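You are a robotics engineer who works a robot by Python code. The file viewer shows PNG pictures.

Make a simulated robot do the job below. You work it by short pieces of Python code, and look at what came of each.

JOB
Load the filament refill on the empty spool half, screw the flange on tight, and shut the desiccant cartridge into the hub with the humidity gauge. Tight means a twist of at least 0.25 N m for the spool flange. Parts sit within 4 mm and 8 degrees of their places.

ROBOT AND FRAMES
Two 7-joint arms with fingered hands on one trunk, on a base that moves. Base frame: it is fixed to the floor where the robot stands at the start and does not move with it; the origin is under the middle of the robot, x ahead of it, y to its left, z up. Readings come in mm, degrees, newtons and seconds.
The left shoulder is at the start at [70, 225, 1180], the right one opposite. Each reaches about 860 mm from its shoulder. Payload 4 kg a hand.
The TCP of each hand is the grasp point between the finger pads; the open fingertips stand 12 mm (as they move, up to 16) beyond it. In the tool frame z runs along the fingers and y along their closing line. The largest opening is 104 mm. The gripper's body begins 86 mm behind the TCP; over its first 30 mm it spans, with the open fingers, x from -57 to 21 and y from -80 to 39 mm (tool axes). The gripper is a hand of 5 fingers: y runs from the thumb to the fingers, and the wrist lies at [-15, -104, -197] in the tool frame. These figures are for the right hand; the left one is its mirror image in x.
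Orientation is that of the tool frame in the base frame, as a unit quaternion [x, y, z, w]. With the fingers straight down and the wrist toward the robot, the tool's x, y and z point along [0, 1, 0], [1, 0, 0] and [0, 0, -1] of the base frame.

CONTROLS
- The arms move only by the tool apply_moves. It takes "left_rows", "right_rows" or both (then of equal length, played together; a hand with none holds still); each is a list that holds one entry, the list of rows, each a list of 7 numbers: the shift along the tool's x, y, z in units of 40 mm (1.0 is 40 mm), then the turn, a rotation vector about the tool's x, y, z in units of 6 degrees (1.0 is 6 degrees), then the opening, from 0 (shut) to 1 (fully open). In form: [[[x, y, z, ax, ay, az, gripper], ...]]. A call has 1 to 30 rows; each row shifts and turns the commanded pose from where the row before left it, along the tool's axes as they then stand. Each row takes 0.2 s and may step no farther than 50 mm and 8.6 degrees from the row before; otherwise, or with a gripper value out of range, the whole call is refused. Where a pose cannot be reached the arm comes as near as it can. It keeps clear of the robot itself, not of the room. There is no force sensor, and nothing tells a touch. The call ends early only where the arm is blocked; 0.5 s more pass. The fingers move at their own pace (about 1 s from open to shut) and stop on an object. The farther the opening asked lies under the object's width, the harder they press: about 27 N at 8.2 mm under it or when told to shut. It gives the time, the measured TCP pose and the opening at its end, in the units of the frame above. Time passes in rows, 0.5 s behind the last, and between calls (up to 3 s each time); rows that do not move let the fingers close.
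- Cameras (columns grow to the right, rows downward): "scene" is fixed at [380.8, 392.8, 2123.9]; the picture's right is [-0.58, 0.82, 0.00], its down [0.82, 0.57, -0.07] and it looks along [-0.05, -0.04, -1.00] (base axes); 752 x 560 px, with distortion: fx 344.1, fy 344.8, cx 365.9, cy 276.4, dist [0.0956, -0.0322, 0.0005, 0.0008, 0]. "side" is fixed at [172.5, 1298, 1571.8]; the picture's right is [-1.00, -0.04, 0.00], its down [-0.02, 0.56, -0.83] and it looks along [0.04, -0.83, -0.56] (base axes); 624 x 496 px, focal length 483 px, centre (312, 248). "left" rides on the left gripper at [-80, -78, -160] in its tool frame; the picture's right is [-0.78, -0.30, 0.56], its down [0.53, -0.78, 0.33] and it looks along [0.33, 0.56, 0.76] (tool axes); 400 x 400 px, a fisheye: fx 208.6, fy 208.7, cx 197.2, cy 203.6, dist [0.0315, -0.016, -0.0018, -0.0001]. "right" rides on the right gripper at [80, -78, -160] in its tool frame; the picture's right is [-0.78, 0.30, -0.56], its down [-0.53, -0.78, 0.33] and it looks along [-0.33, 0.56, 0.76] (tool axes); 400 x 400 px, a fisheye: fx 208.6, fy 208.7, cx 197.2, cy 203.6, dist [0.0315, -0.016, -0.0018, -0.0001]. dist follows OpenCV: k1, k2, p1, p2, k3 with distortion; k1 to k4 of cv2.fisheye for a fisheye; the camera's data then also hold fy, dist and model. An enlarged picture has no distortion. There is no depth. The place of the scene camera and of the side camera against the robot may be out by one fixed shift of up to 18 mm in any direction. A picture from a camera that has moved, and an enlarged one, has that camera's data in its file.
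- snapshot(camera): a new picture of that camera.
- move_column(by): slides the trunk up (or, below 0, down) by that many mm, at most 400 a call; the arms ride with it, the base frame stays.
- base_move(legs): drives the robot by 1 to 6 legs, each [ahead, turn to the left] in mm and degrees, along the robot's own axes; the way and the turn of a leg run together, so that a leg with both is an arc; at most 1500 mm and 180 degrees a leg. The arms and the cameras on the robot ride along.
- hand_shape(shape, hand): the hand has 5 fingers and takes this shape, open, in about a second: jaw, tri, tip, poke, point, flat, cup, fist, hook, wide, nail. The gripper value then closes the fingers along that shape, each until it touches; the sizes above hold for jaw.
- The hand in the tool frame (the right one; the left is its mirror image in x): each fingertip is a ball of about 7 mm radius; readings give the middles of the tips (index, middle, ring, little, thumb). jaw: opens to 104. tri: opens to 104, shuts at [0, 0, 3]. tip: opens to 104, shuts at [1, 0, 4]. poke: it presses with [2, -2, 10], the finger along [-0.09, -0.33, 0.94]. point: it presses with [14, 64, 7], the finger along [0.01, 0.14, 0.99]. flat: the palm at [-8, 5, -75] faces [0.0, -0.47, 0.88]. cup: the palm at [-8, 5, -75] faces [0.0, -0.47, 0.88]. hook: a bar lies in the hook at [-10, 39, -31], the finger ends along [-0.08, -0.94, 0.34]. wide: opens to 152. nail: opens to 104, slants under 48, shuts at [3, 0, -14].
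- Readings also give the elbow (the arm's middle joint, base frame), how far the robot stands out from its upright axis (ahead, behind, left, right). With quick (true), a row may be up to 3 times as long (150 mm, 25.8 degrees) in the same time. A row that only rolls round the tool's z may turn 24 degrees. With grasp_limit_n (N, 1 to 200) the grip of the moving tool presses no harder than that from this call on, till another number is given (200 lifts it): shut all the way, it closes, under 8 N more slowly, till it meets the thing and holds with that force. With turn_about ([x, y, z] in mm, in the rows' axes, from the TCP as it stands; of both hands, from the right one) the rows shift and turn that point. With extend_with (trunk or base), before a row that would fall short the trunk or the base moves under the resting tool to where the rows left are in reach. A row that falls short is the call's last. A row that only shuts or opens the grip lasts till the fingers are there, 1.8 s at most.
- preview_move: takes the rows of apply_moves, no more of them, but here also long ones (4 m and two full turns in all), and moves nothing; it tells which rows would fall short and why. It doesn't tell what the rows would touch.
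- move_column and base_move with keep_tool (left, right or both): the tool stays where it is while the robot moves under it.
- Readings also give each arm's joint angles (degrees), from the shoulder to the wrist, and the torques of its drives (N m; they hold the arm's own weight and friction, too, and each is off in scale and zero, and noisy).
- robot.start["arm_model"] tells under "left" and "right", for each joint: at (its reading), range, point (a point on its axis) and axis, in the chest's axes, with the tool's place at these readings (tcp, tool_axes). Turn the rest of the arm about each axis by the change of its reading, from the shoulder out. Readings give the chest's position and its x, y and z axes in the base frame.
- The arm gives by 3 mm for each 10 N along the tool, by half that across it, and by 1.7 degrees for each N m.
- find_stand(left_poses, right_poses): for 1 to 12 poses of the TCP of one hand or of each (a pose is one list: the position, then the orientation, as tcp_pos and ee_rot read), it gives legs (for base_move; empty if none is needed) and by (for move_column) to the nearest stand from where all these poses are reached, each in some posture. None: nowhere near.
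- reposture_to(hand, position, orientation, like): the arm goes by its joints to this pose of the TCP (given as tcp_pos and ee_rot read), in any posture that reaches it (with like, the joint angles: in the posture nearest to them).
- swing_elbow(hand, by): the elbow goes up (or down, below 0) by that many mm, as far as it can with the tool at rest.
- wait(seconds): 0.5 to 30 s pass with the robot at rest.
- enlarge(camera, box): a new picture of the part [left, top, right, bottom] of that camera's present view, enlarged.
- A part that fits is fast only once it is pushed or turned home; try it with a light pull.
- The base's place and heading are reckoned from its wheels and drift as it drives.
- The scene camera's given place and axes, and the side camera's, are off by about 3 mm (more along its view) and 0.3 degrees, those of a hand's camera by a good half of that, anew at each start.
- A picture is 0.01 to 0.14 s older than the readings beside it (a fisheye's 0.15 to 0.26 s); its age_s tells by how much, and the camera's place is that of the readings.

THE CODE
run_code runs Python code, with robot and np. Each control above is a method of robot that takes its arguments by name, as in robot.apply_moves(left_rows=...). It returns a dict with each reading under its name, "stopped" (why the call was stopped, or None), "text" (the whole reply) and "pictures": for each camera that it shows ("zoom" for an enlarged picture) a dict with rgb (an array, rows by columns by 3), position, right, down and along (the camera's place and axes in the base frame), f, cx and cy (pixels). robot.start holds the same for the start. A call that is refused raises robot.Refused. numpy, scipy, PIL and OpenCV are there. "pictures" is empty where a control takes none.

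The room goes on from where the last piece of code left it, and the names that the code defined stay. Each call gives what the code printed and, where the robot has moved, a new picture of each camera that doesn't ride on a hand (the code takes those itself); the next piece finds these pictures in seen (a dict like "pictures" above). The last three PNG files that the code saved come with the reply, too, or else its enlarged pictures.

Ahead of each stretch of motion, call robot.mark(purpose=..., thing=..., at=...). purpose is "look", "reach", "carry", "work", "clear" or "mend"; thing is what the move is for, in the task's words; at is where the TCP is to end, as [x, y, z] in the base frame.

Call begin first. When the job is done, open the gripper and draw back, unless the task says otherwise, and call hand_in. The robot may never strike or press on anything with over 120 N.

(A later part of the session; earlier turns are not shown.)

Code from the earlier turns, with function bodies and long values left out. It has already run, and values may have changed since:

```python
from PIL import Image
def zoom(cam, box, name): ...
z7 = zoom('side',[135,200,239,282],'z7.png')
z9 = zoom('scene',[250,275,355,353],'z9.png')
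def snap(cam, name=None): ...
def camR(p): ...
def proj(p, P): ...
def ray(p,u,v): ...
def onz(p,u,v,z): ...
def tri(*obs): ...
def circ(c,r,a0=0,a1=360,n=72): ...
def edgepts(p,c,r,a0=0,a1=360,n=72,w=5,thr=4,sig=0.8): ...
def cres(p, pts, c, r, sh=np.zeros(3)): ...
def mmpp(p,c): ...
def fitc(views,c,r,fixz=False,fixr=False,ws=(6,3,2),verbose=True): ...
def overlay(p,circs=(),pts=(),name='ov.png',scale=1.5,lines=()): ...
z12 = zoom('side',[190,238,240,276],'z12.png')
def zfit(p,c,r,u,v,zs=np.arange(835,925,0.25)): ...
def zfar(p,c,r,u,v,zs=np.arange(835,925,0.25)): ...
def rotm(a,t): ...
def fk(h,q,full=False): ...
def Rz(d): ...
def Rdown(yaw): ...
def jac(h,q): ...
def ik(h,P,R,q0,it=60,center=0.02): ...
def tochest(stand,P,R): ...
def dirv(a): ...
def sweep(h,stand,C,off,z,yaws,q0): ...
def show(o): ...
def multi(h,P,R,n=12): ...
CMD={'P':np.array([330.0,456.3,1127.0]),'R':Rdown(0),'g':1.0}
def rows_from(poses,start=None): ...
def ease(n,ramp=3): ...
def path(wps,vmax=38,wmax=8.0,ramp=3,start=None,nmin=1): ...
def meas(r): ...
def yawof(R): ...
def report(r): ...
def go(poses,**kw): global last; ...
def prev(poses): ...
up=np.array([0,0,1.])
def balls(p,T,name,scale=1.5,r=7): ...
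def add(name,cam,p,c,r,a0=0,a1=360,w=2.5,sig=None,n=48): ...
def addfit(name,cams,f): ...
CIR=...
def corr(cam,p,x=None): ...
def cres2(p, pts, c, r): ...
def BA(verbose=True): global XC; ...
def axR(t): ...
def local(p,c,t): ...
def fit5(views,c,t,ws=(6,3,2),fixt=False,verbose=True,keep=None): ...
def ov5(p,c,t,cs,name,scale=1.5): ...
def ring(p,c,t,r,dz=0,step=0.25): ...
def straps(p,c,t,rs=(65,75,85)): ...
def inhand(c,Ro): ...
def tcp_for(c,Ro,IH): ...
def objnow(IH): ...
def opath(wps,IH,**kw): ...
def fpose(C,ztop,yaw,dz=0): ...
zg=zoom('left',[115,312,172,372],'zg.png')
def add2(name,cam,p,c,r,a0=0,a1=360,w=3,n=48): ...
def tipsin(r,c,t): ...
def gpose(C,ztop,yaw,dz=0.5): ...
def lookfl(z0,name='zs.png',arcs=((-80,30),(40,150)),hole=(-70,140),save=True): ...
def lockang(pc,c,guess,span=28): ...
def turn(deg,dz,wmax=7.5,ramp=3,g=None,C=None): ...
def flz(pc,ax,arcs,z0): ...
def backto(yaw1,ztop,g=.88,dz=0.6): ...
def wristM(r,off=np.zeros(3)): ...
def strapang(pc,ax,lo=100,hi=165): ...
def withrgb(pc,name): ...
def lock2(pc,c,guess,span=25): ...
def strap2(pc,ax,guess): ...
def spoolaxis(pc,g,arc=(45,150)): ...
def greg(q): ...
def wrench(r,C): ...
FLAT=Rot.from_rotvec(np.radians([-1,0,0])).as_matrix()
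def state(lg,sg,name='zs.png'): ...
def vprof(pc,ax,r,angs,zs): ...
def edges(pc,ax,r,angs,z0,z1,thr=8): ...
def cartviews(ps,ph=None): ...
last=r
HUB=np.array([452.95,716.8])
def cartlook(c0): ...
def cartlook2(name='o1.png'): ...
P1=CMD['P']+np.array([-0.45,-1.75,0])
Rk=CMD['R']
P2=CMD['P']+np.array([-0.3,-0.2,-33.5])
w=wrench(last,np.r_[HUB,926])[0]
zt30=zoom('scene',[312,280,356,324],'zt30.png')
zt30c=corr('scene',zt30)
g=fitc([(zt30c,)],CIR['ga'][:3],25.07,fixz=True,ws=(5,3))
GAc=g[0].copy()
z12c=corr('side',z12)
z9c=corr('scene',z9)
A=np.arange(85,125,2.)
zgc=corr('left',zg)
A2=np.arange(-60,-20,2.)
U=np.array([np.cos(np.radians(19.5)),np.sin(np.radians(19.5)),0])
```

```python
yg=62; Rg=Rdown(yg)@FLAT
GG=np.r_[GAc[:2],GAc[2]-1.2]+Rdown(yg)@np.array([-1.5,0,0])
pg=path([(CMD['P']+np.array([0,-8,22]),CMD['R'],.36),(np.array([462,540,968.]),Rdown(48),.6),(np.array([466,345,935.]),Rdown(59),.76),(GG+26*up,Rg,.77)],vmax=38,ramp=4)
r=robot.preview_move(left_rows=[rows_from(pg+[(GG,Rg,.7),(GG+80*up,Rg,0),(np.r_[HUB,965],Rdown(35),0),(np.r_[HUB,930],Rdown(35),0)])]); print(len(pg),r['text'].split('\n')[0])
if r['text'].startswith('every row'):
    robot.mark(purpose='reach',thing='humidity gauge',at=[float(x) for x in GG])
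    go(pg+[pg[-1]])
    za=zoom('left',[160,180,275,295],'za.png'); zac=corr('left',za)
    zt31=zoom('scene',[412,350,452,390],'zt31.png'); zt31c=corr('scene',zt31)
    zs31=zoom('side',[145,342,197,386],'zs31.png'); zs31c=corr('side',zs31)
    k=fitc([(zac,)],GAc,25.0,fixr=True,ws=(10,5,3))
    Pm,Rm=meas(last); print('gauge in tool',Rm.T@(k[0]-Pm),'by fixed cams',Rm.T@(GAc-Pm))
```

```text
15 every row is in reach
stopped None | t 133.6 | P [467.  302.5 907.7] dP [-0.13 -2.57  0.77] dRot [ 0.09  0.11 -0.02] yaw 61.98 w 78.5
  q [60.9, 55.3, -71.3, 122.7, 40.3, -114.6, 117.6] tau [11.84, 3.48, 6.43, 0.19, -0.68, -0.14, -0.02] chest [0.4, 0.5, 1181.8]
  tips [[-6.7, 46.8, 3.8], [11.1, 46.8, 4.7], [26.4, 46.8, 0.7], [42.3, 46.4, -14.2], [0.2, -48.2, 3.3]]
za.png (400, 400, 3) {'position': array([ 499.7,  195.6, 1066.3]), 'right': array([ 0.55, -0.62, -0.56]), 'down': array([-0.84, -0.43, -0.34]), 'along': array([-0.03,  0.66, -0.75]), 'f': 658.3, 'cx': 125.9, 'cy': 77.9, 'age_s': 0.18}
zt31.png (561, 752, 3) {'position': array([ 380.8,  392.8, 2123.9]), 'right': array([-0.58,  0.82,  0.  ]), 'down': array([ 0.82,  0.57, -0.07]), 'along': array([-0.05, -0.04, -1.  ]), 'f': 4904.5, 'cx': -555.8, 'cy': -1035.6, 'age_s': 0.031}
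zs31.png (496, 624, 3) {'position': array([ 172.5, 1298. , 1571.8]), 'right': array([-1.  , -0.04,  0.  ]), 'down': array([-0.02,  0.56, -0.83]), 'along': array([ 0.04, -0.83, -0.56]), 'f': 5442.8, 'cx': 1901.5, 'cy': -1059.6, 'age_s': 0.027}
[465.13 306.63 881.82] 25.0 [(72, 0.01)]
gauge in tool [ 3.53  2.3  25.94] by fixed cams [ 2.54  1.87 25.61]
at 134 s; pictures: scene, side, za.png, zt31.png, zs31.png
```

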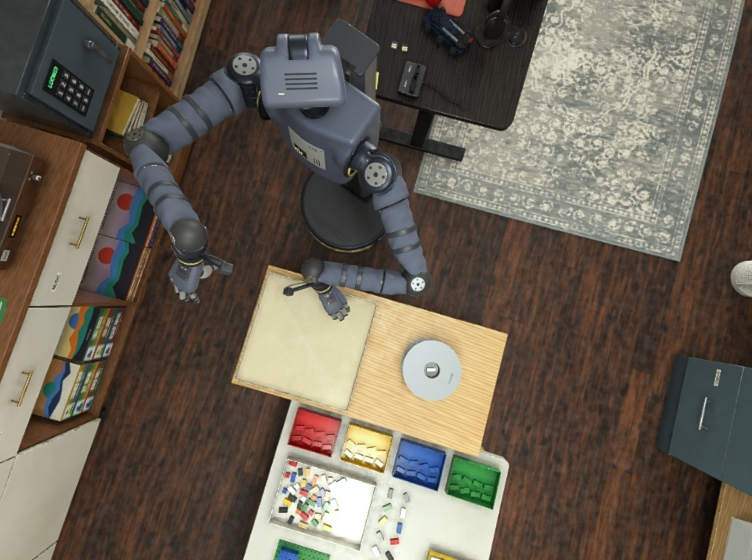

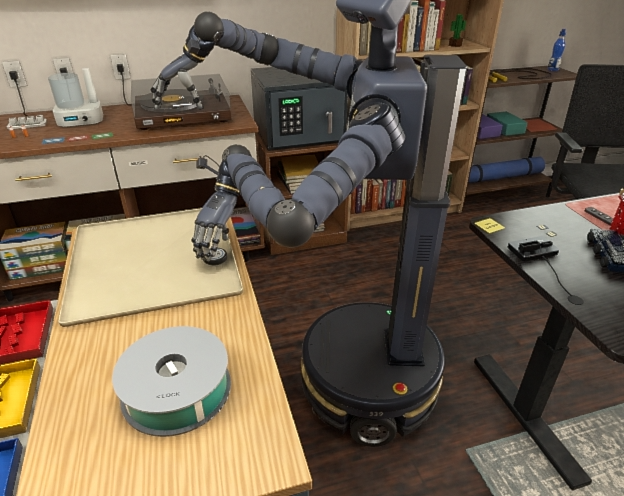

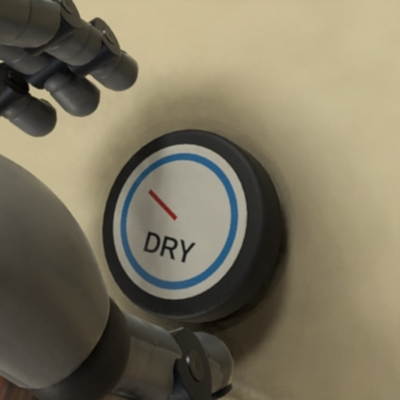

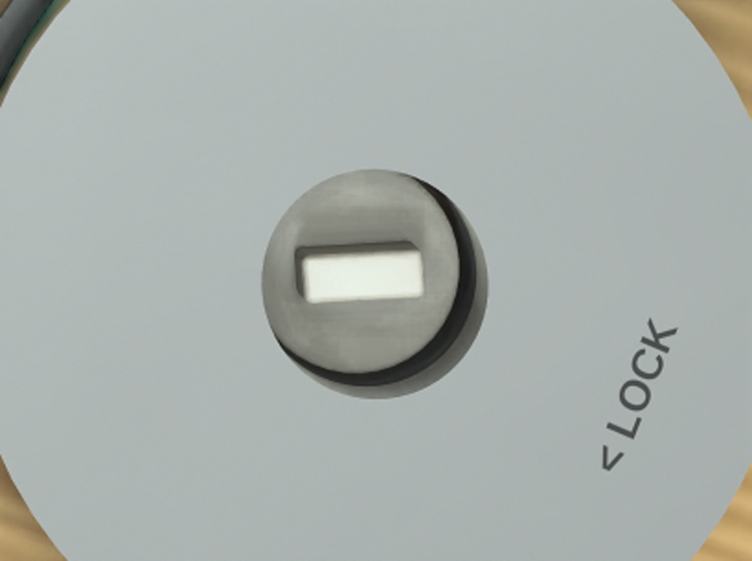

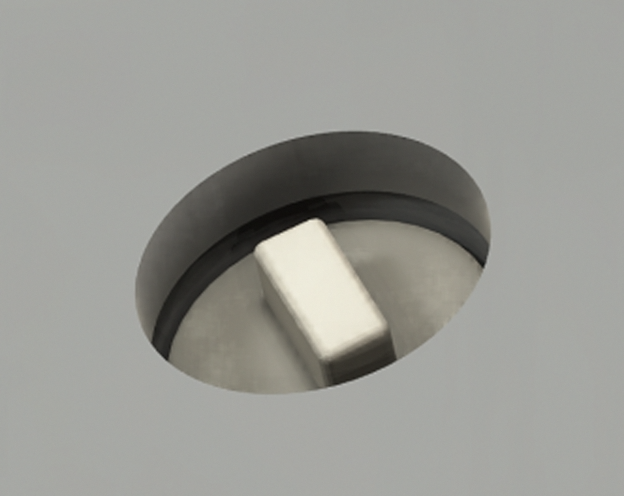

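```python
print('tab top',tri((zt31c,363,276),(zs31c,322,287)))
k2=fitc([(zt31c,10,130),(zs31c,-140,-95),(zs31c,-60,-10)],np.r_[HUB,905.7],25.8,fixr=True,ws=(5,3,2))
hh=fitc([(zt31c,),(zs31c,)],np.r_[HUB,926.4],27.25,ws=(4,2)); HUB=hh[0][:2].copy()
if abs(k2[0][2]-905.7)<2.5:
    Pg=CMD['P']+Rdown(yg)@np.array([1.6,2.0,27.0])
    go(path([(Pg+8*up,Rg,.74),(Pg,Rg,.72)],vmax=9,ramp=2)+[(Pg,Rg,0.0)],grasp_limit_n=12)
    tipsin(last,GAc,[0,0])
    robot.mark(purpose='carry',thing='humidity gauge',at=[float(x) for x in np.r_[HUB,939]])
    go(path([(Pg+28*up,Rg,0)],vmax=10,ramp=2))
    za=zoom('left',[160,180,275,295],'za.png'); zac=corr('left',za)
    zs32=zoom('side',[185,215,245,275],'zs32.png'); zs32c=corr('side',zs32)
    cg,tg=fit5([(zac,25.0,0,0,360),(zac,30.9,-13.6,yg-150,yg-70)],GAc+28*up,[0,0],ws=(8,5,3,2))
    tipsin(last,cg,tg)
```

```text
tab top (array([453.47, 715.06, 918.22]), array([0., 0.]))
[453.53 715.3  905.65] 25.8 [(72, 0.25), (72, 0.12), (51, 0.23)]
[453.   716.42 926.07] 27.39 [(71, 0.21), (72, 0.18)]
stopped None | t 136.0 | P [468.1 306.7 878.7] dP [ 1.45 -0.89 -1.23] dRot [ 0.09  0.11 -0.13] yaw 61.87 w 54.8
  q [59.1, 55.5, -74.3, 120.9, 37.6, -110.6, 118.8] tau [12.63, 4.28, 6.51, 0.75, -0.58, -0.27, -0.06] chest [0.4, 0.5, 1181.7]
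  tips [[-6.0, 36.0, 4.2], [10.2, 35.5, 4.4], [27.4, 30.6, 0.4], [42.4, 42.9, -11.4], [0.6, -34.4, 2.8]]
  index   r   38.7 z   -7.0 ang   50.6
  middle  r   38.4 z   -7.2 ang   74.8
  ring    r   41.5 z   -3.2 ang  100.3
  little  r   60.4 z    8.8 ang  104.3
  thumb   r   32.5 z   -6.8 ang -116.4
stopped None | t 137.2 | P [467.2 308.9 908.1] dP [0.55 1.31 0.17] dRot [ 0.09  0.11 -0.13] yaw 61.87 w 54.0
  q [61.5, 56.3, -71.7, 122.6, 40.7, -113.7, 117.1] tau [13.12, 4.18, 6.61, 0.67, -0.55, -0.31, -0.09] chest [0.4, 0.5, 1181.7]
  tips [[-4.9, 35.0, 4.3], [10.2, 35.5, 4.4], [27.7, 30.5, 0.0], [43.1, 41.5, -11.9], [0.6, -34.4, 2.8]]
za.png (400, 400, 3) {'position': array([ 501.3,  200.1, 1068. ]), 'right': array([ 0.55, -0.62, -0.56]), 'down': array([-0.84, -0.43, -0.34]), 'along': array([-0.03,  0.66, -0.75]), 'f': 658.3, 'cx': 125.9, 'cy': 77.9, 'age_s': 0.17}
zs32.png (496, 624, 3) {'position': array([ 172.5, 1298. , 1571.8]), 'right': array([-1.  , -0.04,  0.  ]), 'down': array([-0.02,  0.56, -0.83]), 'along': array([ 0.04, -0.83, -0.56]), 'f': 3991.4, 'cx': 1113.9, 'cy': 272.8, 'age_s': 0.05}
c [465.54 312.83 899.97] tilt [ 7.88 -6.75] [(29, 0.15), (22, 0.2)]
  index   r   33.7 z   -1.6 ang   47.7
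  middle  r   33.9 z   -1.2 ang   73.5
  ring    r   37.7 z    4.7 ang  101.6
  little  r   57.2 z   15.3 ang  104.9
  thumb   r   35.8 z   11.0 ang -113.3
at 137 s; pictures: scene, side, za.png, zs32.png
```

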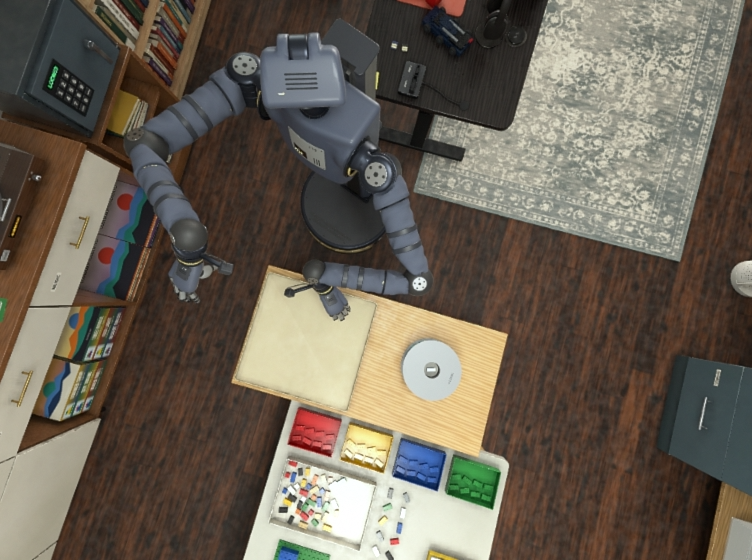

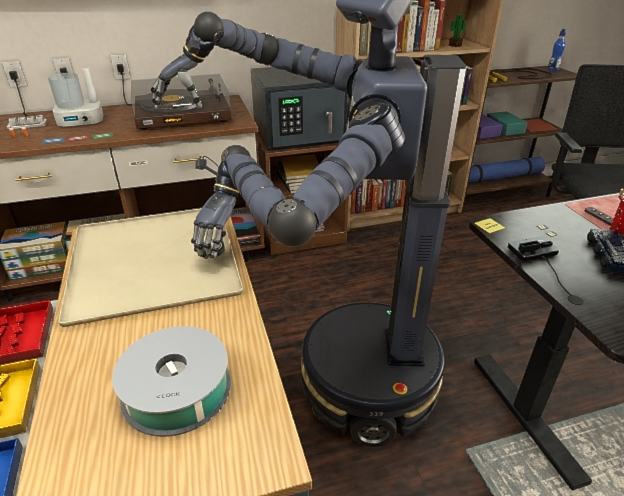

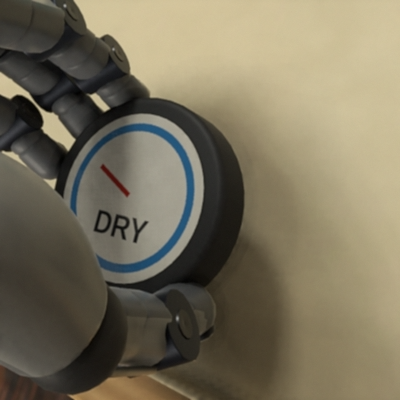

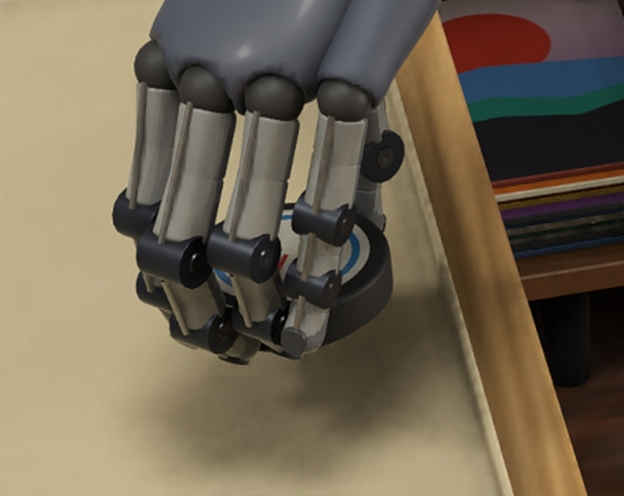

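```python
c0=onz(zac,129,193,911.3); print(c0)
cg,tg=fit5([(zac,25.0,0,yg-185,yg+60)],c0,[0,0],ws=(3,2))
cg2,tg2=fit5([(zac,25.0,0,yg-185,yg+60),(zac,30.9,-13.6,yg-150,yg-70)],cg,tg,ws=(3,2))
tipsin(last,cg2,tg2)
ov5(zac,cg2,tg2,[(25,0),(30.9,-13.6)],'o1.png',2.3); ov5(zs32c,cg2,tg2,[(25,0),(30.9,-13.6)],'o2.png')
Pm,Rm=meas(last); print(Rm.T@(cg2-Pm))
```

```text
[469.15 311.98 911.3 ]
c [468.55 311.86 911.13] tilt [ 0.19 -0.58] [(60, 0.03)]
c [468.41 312.68 909.95] tilt [ 0.89 -0.67] [(60, 0.04), (60, 0.03)]
  index   r   31.5 z   -6.1 ang   51.7
  middle  r   33.0 z   -6.2 ang   78.7
  ring    r   37.9 z   -1.7 ang  107.3
  little  r   56.6 z   10.3 ang  110.3
  thumb   r   38.3 z   -4.5 ang -118.0
[ 0.72  3.94 -1.77]
at 137 s; pictures: o1.png, o2.png
```

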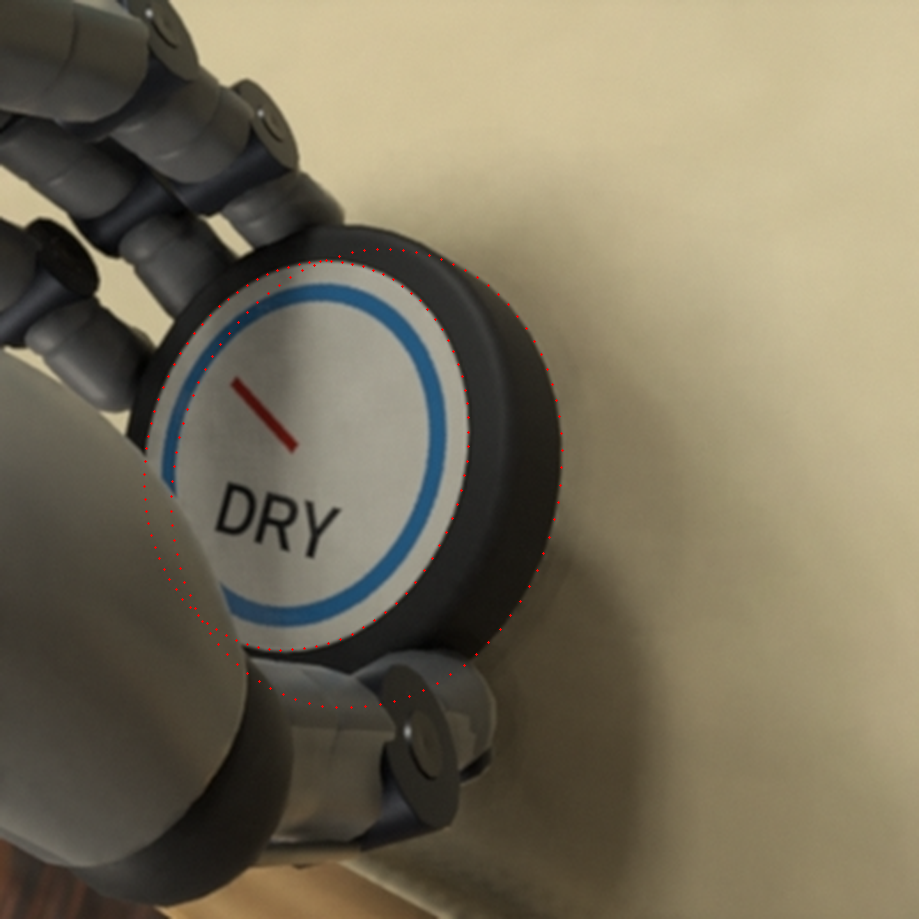

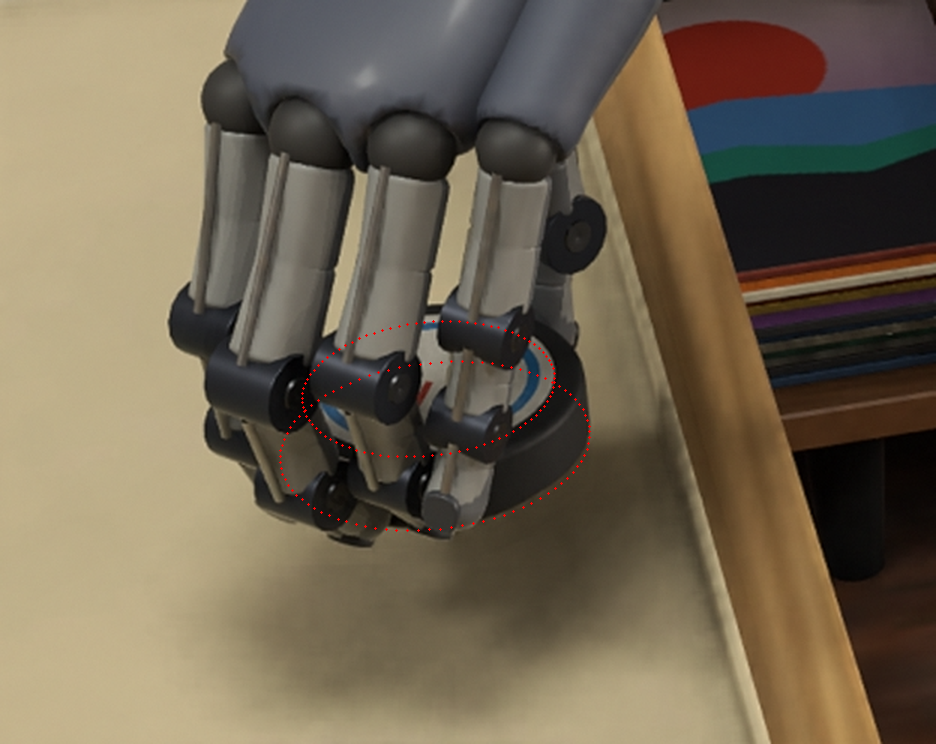

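```python
cg=np.array([468.3,311.4,911.2]); tg=np.array([0.3,-0.6])
IH=(Rm.T@(cg-Pm), Rm.T@axR(tg)@Rz(yg)); yh=35
p=opath([(np.array([466,370,952.]),Rz(58),0),(np.array([455,650,964.]),Rz(39),0),(np.r_[HUB,950],Rz(yh),0)],IH,vmax=38,ramp=4)
fin=tcp_for(np.r_[HUB,939.9],Rz(yh),IH)
r=robot.preview_move(left_rows=[rows_from(p+[(*fin,0),(fin[0]-15*up,fin[1],0)])]); print(len(p),r['text'].split('\n')[0])
def gaugelook(z0,hole=False):
    L=corr('left',snap('left'))
    za=corr('left',robot.enlarge(camera='left',box=[160,180,275,295])['pictures']['zoom'])
    zs=corr('side',robot.enlarge(camera='side',box=[135,320,205,385])['pictures']['zoom'])
    zt=corr('scene',robot.enlarge(camera='scene',box=[412,348,456,392])['pictures']['zoom'])
    zf=corr('side',robot.enlarge(camera='side',box=[112,318,248,440])['pictures']['zoom'])
    fs=fitc([(zf,70,150),(zf,-175,-140)],np.r_[HUB,926.3],99.8,fixz=True,fixr=True,ws=(4,2),verbose=False)[0]
    ch,th=fit5([(L,99.8,0,-170,20)],np.r_[HUB,926.3],[0,0],ws=(5,3,2),fixt=True,verbose=False)
    print('flange by side',fs,'by hand',ch)
    za['position']=za['position']+np.r_[HUB,926.3]-ch
    c0=onz(za,129,193,z0)
    ca,ta=fit5([(za,25.0,0,yh-185,yh+60)],c0,[0,0],ws=(4,2))
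    cb,tb=fit5([(za,25.0,0,yh-185,yh+60),(zs,25.0,0,130,250),(zs,30.9,-13.6,115,175)],ca,ta,ws=(5,3,2))
    ov5(za,cb,tb,[(25,0),(30.9,-13.6)],'o1.png',2); ov5(zs,cb,tb,[(25,0),(30.9,-13.6)],'o2.png'); ov5(zt,cb,tb,[(25,0),(30.9,-13.6)],'o3.png',1)
    return cb,tb
if r['text'].startswith('every row'):
    robot.mark(purpose='carry',thing='humidity gauge',at=[float(x) for x in fin[0]])
    go(p+[p[-1]]*2)
    cb,tb=gaugelook(951)
```

```text
13 every row is in reach
stopped None | t 140.3 | P [452.6 713.8 946.6] dP [ 1.75 -0.89 -0.32] dRot [ 0.11 -0.08  0.21] yaw 35.07 w 53.9
  q [55.1, 94.1, -65.2, 77.1, 78.5, -45.7, 25.6] tau [7.3, 11.36, 8.04, -1.62, -0.21, 0.82, 0.0] chest [0.4, 0.7, 1181.7]
  tips [[-6.6, 35.2, 3.9], [10.2, 35.5, 4.4], [27.7, 30.5, 0.0], [43.1, 41.5, -11.9], [0.6, -34.4, 2.8]]
flange by side [453.2  716.53 926.3 ] by hand [453.7  715.42 924.89]
c [453.45 717.15 948.96] tilt [-0.03 -0.07] [(60, 0.02)]
c [453.76 716.88 949.38] tilt [0.26 1.01] [(60, 0.23), (60, 0.17), (57, 0.16)]
at 140 s; pictures: scene, side, o1.png, o2.png, o3.png
```

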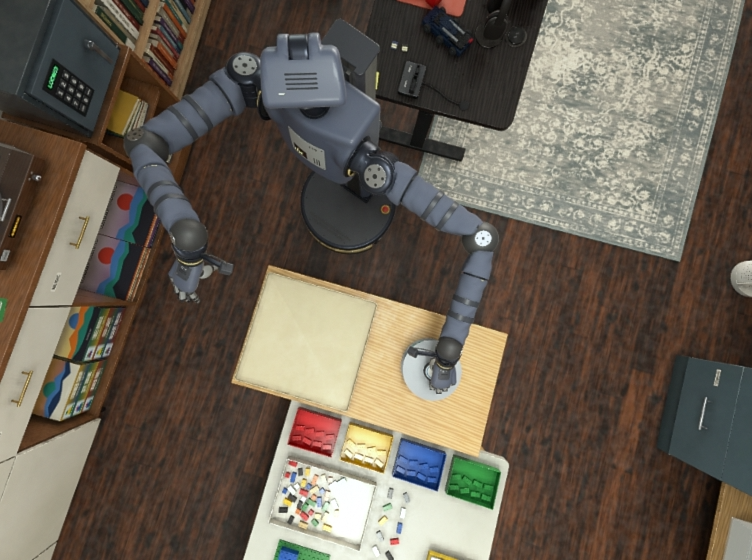

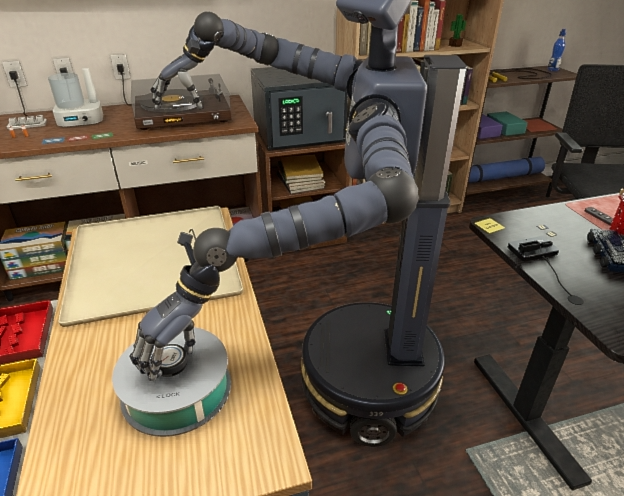

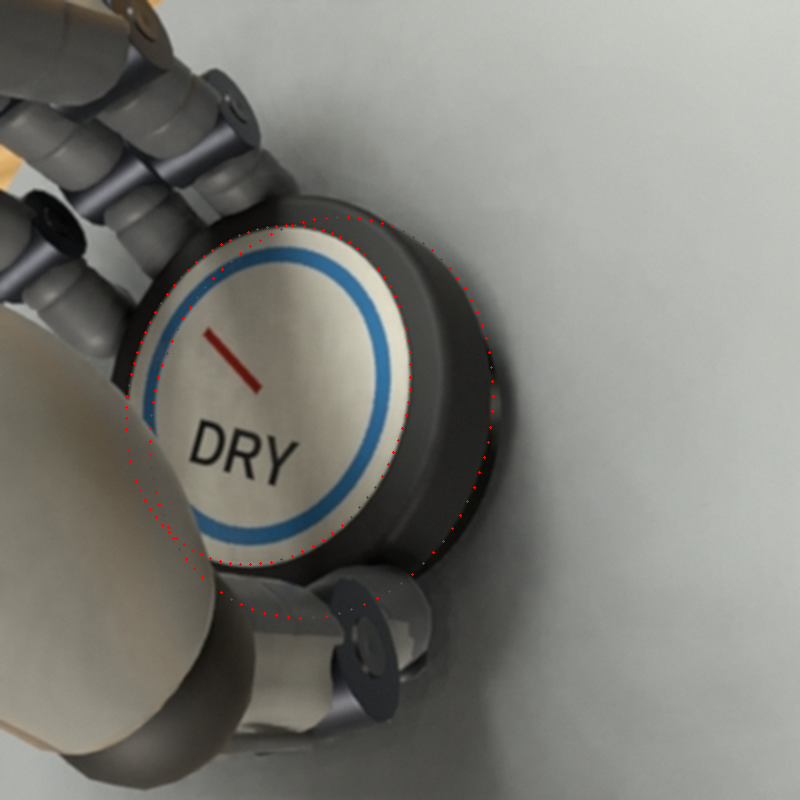

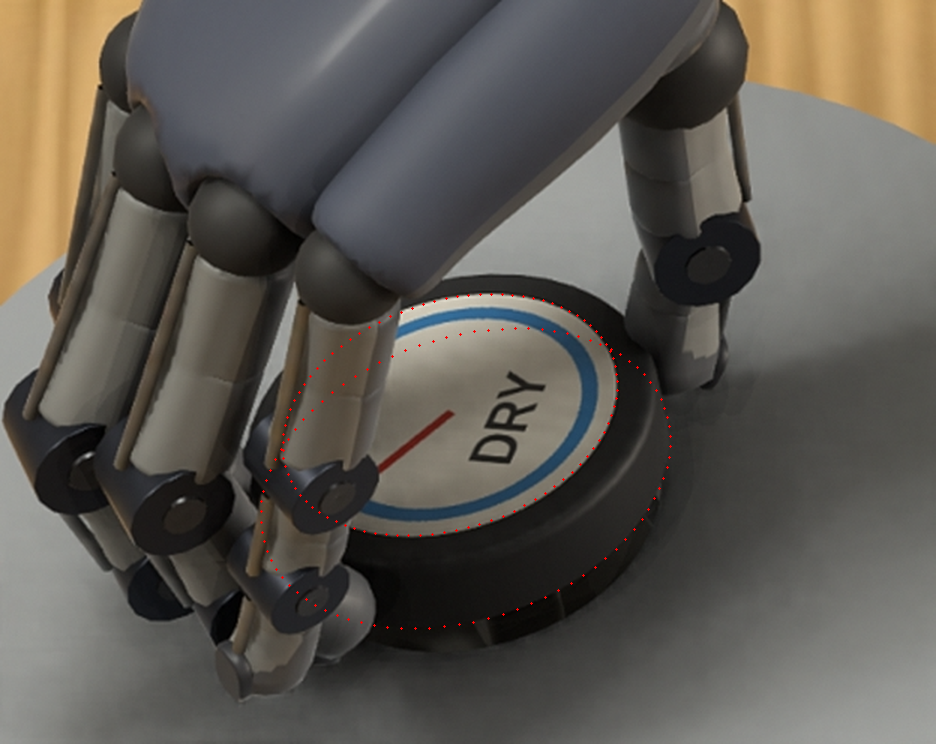

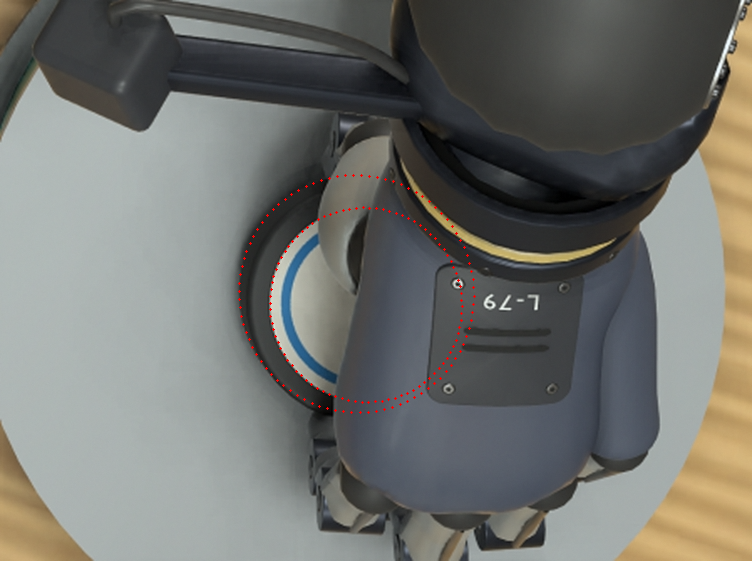

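```python
Rk=CMD['R']; P1=CMD['P']+np.array([-0.7,-0.9,0])
go(path([(P1-3*up,Rk,0),(P1-9.5*up,Rk,0)],vmax=2.5,ramp=2))
print(wrench(last,np.r_[HUB,926])[0])
cb,tb=gaugelook(941.5)
```

```text
stopped None | t 141.5 | P [451.1 712.8 938.3] dP [ 0.95 -0.99  0.88] dRot [ 0.11 -0.08  0.21] yaw 35.07 w 53.9
  q [54.4, 94.2, -66.0, 77.3, 78.3, -44.3, 26.4] tau [6.87, 11.55, 7.65, -1.87, -0.03, 0.84, -0.07] chest [0.4, 0.7, 1181.7]
  tips [[-6.6, 35.2, 3.9], [10.2, 35.5, 4.4], [27.7, 30.5, 0.0], [43.1, 41.5, -11.9], [0.6, -34.4, 2.8]]
[-2.63 -0.28 -0.32 -0.06 -0.57 -0.22]
flange by side [453.2  716.53 926.3 ] by hand [452.45 716.44 925.17]
c [452.89 715.9  942.47] tilt [0.13 0.04] [(60, 0.03)]
c [452.84 716.18 941.97] tilt [ 0.14 -1.05] [(60, 0.09), (60, 0.07), (30, 0.06)]
at 142 s; pictures: scene, side, o1.png, o2.png, o3.png
```

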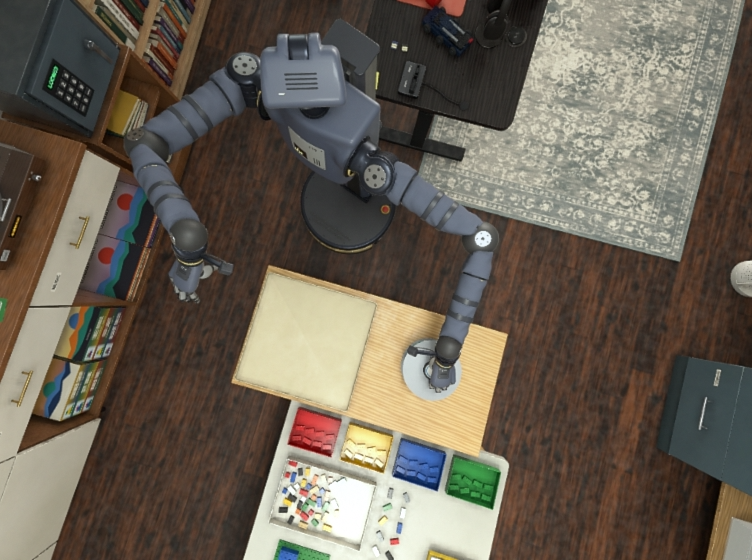

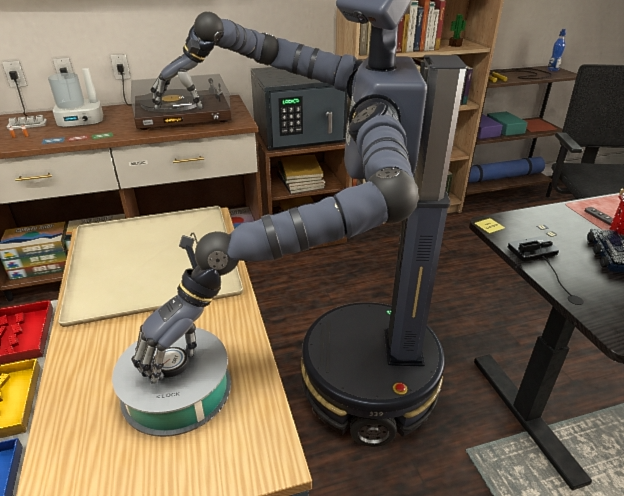

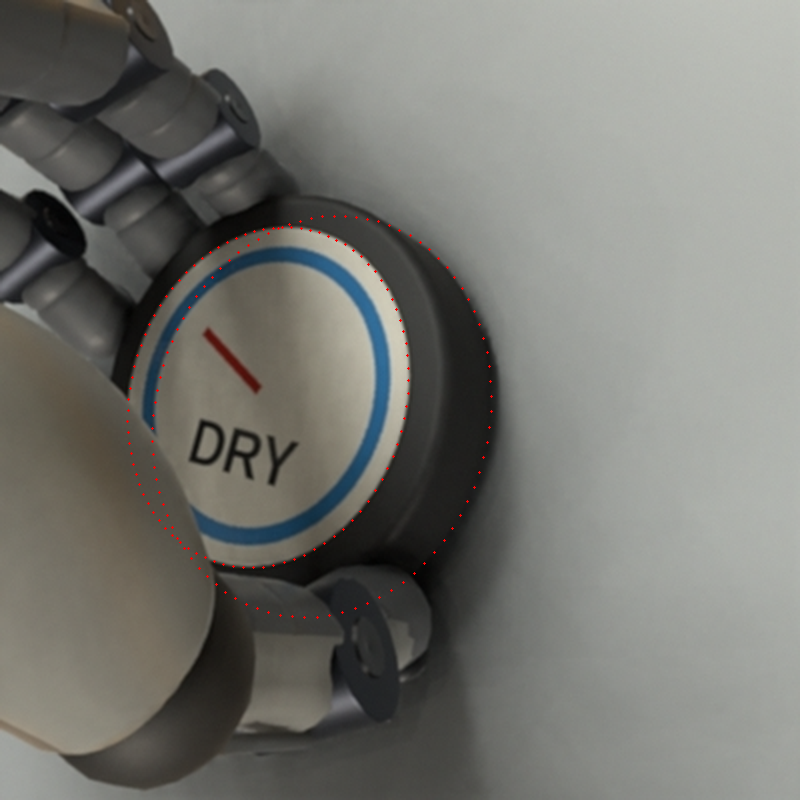

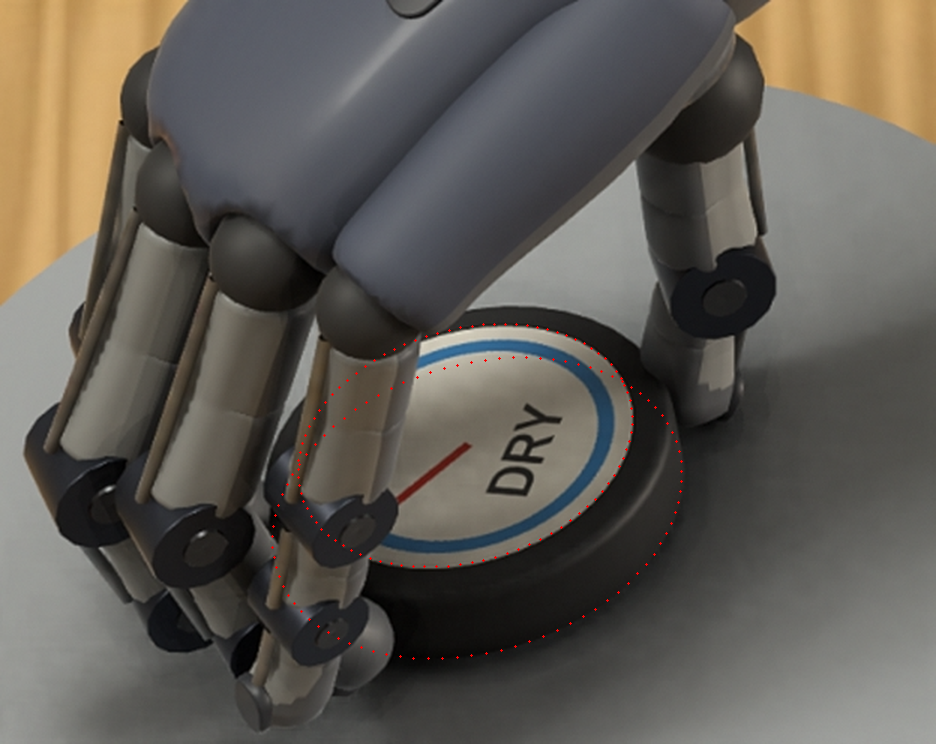

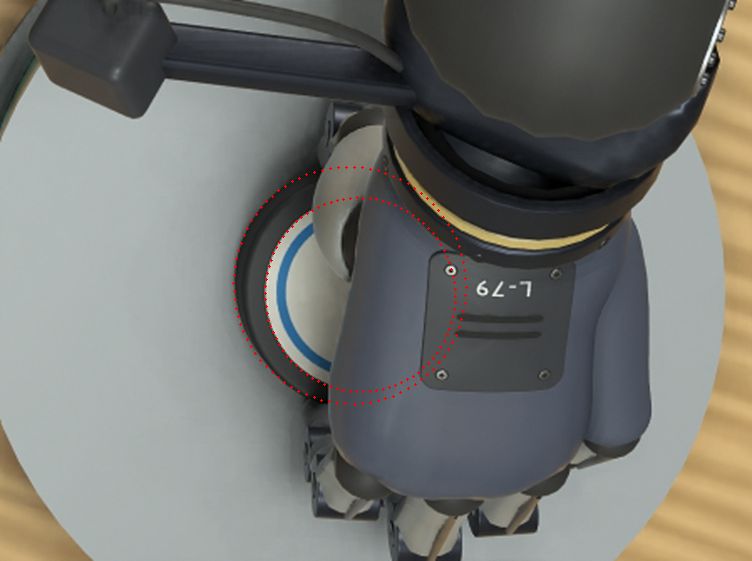

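```python
def gz(z0,name='zs.png',arc=(130,250)):
    zs=corr('side',robot.enlarge(camera='side',box=[135,325,205,390])['pictures']['zoom']); Image.fromarray(zs['rgb']).save(name)
    zf=corr('side',robot.enlarge(camera='side',box=[112,318,248,440])['pictures']['zoom'])
    fs=fitc([(zf,70,150),(zf,-175,-140)],np.r_[HUB,926.3],99.8,fixz=True,fixr=True,ws=(4,2),verbose=False)[0]
    c,t=fit5([(zs,25.0,0,*arc)],np.r_[fs[:2],z0],[0,0],ws=(8,4,2),fixt=True,verbose=False)
    d=c-zs['position']; k=((fs[:2]-zs['position'][:2])@d[:2])/(d[:2]@d[:2]); cz=zs['position']+k*d
    print('flange axis',fs[:2],'gauge top on axis',cz); return cz
gz(942,'zs_0.png')
P2=CMD['P']-10*up
robot.mark(purpose='work',thing='humidity gauge',at=[float(x) for x in CMD['P']-2*up])
go(path([(P2,Rk,0)],vmax=2.5,ramp=2),grasp_limit_n=24)
print(wrench(last,np.r_[HUB,926])[0])
cz=gz(940.5,'zs_1.png'); tipsin(last,cz,[0,0])
```

```text
flange axis [453.21 716.54] gauge top on axis [452.66 716.28 941.66]
stopped None | t 142.6 | P [452.8 711.1 937.7] dP [ 2.65 -2.69 10.28] dRot [-0.1  -0.23  0.36] yaw 35.23 w 49.7
  q [54.1, 93.8, -66.1, 76.7, 78.8, -44.1, 26.1] tau [1.5, 6.9, 3.01, -0.95, 0.22, 0.04, -0.15] chest [-2.6, -1.5, 1181.0]
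  tips [[-4.7, 36.1, 3.2], [11.6, 36.4, 3.6], [26.9, 28.9, 0.1], [43.1, 41.5, -11.9], [-0.1, -31.5, 2.7]]
[ -0.33  -0.51 -14.03   0.22  -0.68  -0.15]
flange axis [453.16 716.61] gauge top on axis [452.67 716.37 941.06]
  index   r   34.4 z   -6.2 ang   20.0
  middle  r   34.3 z   -6.5 ang   47.4
  ring    r   34.4 z   -3.0 ang   76.2
  little  r   54.5 z    9.2 ang   80.4
  thumb   r   34.7 z   -6.4 ang -137.4
at 143 s; pictures: scene, side, zs_0.png, zs_1.png
```

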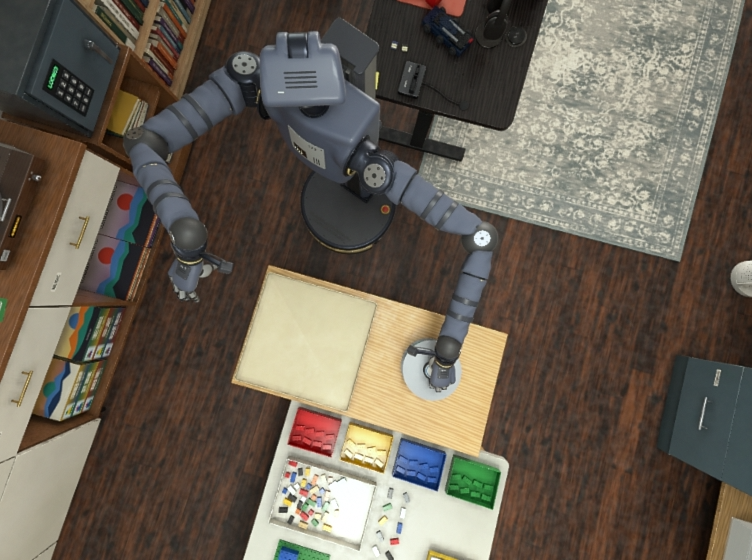

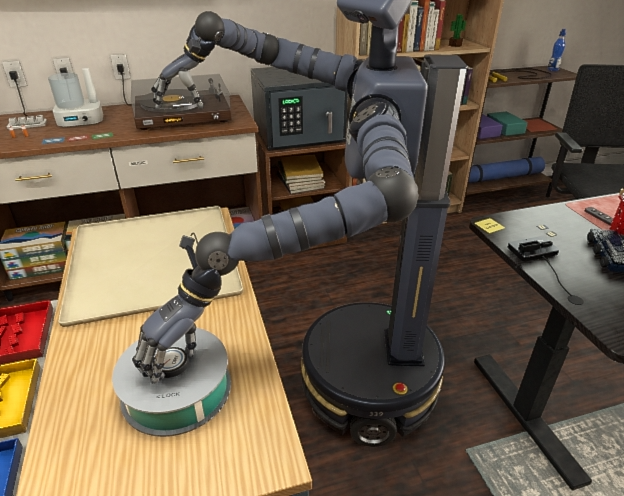

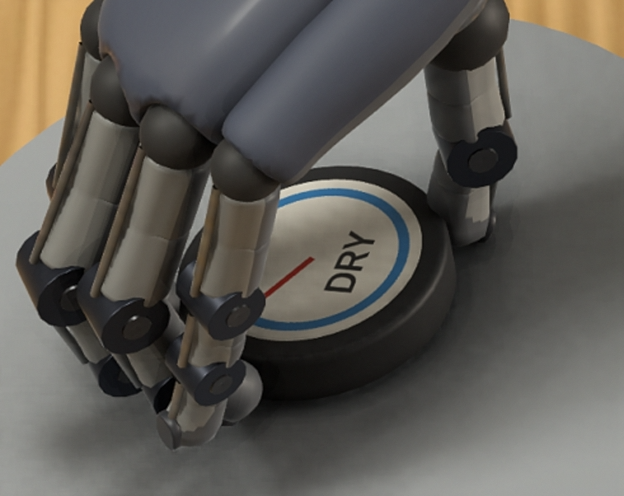

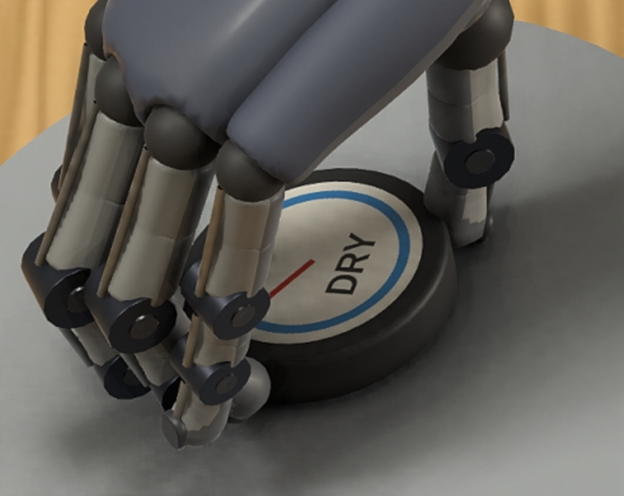

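```python
zz=corr('side',zoom('side',[150,350,196,386],'zz.png'))
Image.fromarray(np.clip((zz['rgb']/255.)**0.5*300,0,255).astype(np.uint8)).resize((1100,874),Image.BICUBIC).save('e1.png')
A=np.arange(105,150,2.)
print(edges(zz,cz[:2],30.9,A,922,945,thr=4))
print('ref on tray',edges(z12c,CIR['ga'][:2],30.9,np.arange(85,125,2.),862,887,thr=20))
za=zoom('left',[170,190,250,280],'za.png')
Image.fromarray(np.clip((za['rgb']/255.)**0.5*300,0,255).astype(np.uint8)).resize((900,900),Image.BICUBIC).save('e2.png')
```

```text
zz.png (496, 624, 3) {'position': array([ 172.5, 1298. , 1571.8]), 'right': array([-1.  , -0.04,  0.  ]), 'down': array([-0.02,  0.56, -0.83]), 'along': array([ 0.04, -0.83, -0.56]), 'f': 6549.7, 'cx': 2197.6, 'cy': -1379.8, 'age_s': 0.034}
[(923.6, 15), (925.9, 24), (927.55, 25), (928.3, 6), (929.35, 4), (939.3, 15), (940.7, 10), (941.65, 8), (942.1, 8)]
ref on tray [(862.8, 27), (864.3, 118), (867.85, 31), (868.65, 59), (881.3, 49), (882.5, 46), (885.2, 20), (886.1, 394)]
za.png (400, 400, 3) {'position': array([ 432. ,  600.2, 1096.2]), 'right': array([ 0.21, -0.8 , -0.56]), 'down': array([-0.94, -0.01, -0.34]), 'along': array([ 0.27,  0.6 , -0.75]), 'f': 876.0, 'cx': 141.7, 'cy': 58.1, 'age_s': 0.187}
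at 143 s; pictures: e1.png, za.png, e2.png
```

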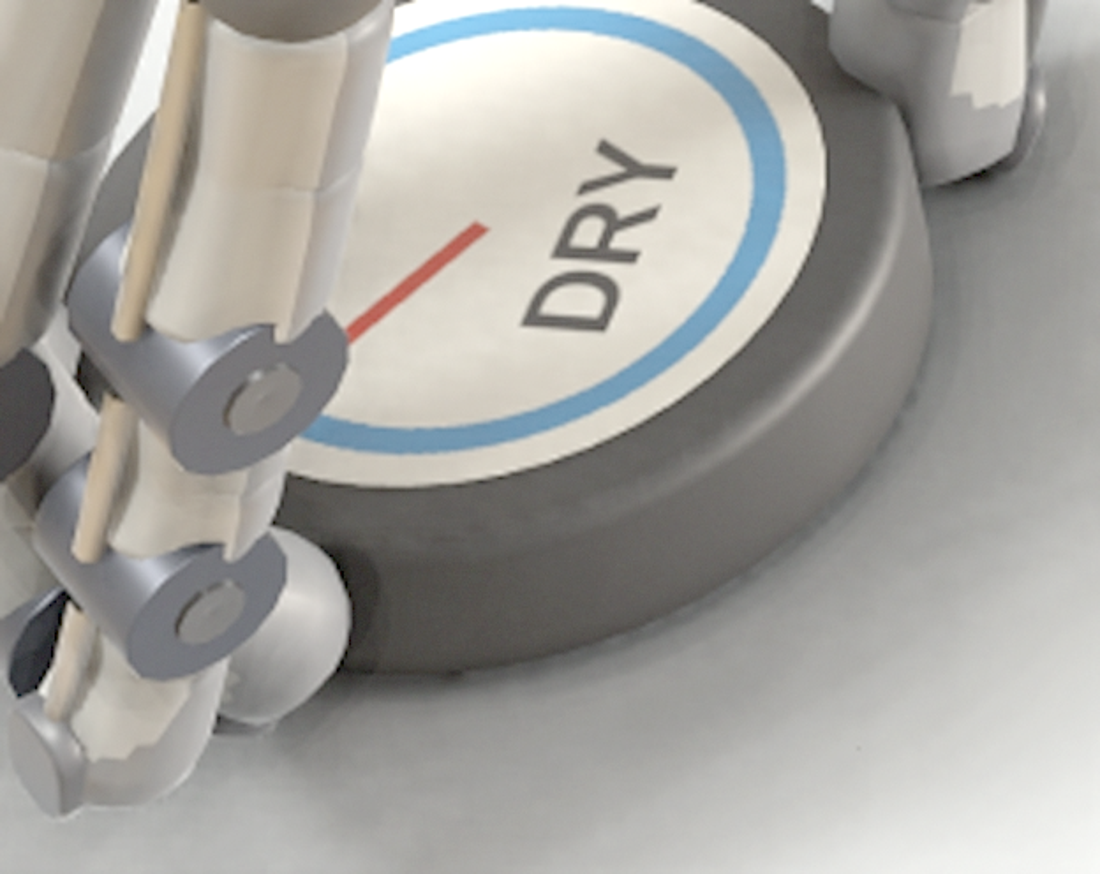

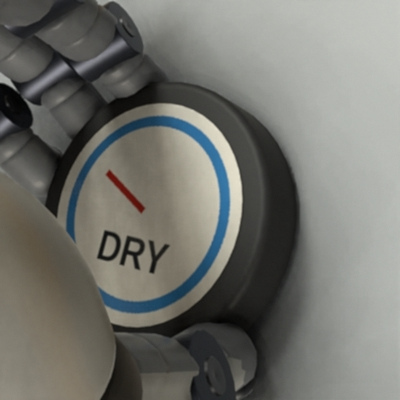

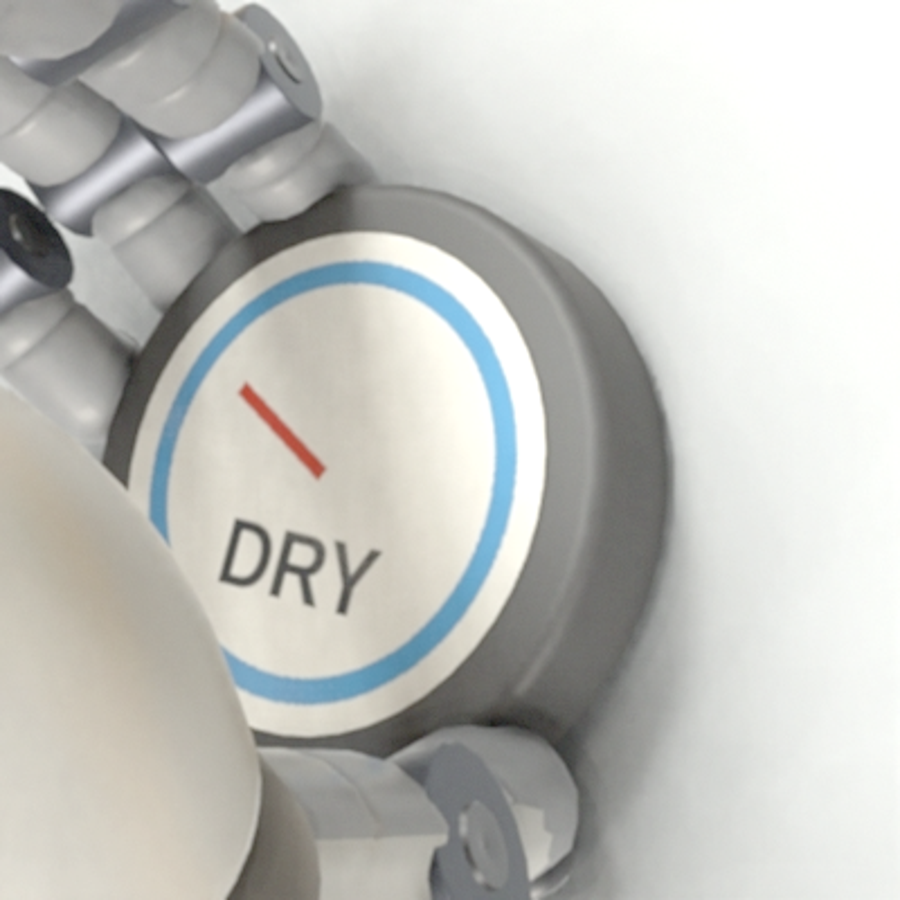

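```python
P3=CMD['P']-7*up
robot.mark(purpose='work',thing='humidity gauge',at=[float(x) for x in np.array(last['left_tcp_pos'])-1.2*up])
go(path([(P3,Rk,0)],vmax=2.5,ramp=2),grasp_limit_n=200)
print(wrench(last,np.r_[HUB,926])[0])
cz=gz(940.5,'zs_1.png'); tipsin(last,cz,[0,0])
```

```text
stopped None | t 143.6 | P [452.7 711.  937.5] dP [ 2.55 -2.79 17.08] dRot [-0.05 -0.38  0.51] yaw 35.38 w 48.6
  q [54.0, 93.6, -66.0, 76.2, 79.0, -43.9, 25.9] tau [-2.46, 3.38, -0.87, -1.0, 0.27, -0.78, -0.21] chest [-2.2, -3.4, 1181.3]
  tips [[-5.9, 35.7, 2.8], [11.3, 35.7, 3.8], [26.9, 28.9, 0.1], [43.1, 41.5, -11.9], [-0.1, -31.5, 2.7]]
[  3.35   2.08 -24.96   0.01  -0.21  -0.11]
flange axis [453.18 716.63] gauge top on axis [452.74 716.42 941.19]
  index   r   34.2 z   -6.0 ang   17.9
  middle  r   33.3 z   -7.0 ang   47.4
  ring    r   34.2 z   -3.3 ang   76.6
  little  r   54.3 z    9.0 ang   80.7
  thumb   r   34.9 z   -6.8 ang -137.2
at 144 s; pictures: scene, side, zs_1.png
```

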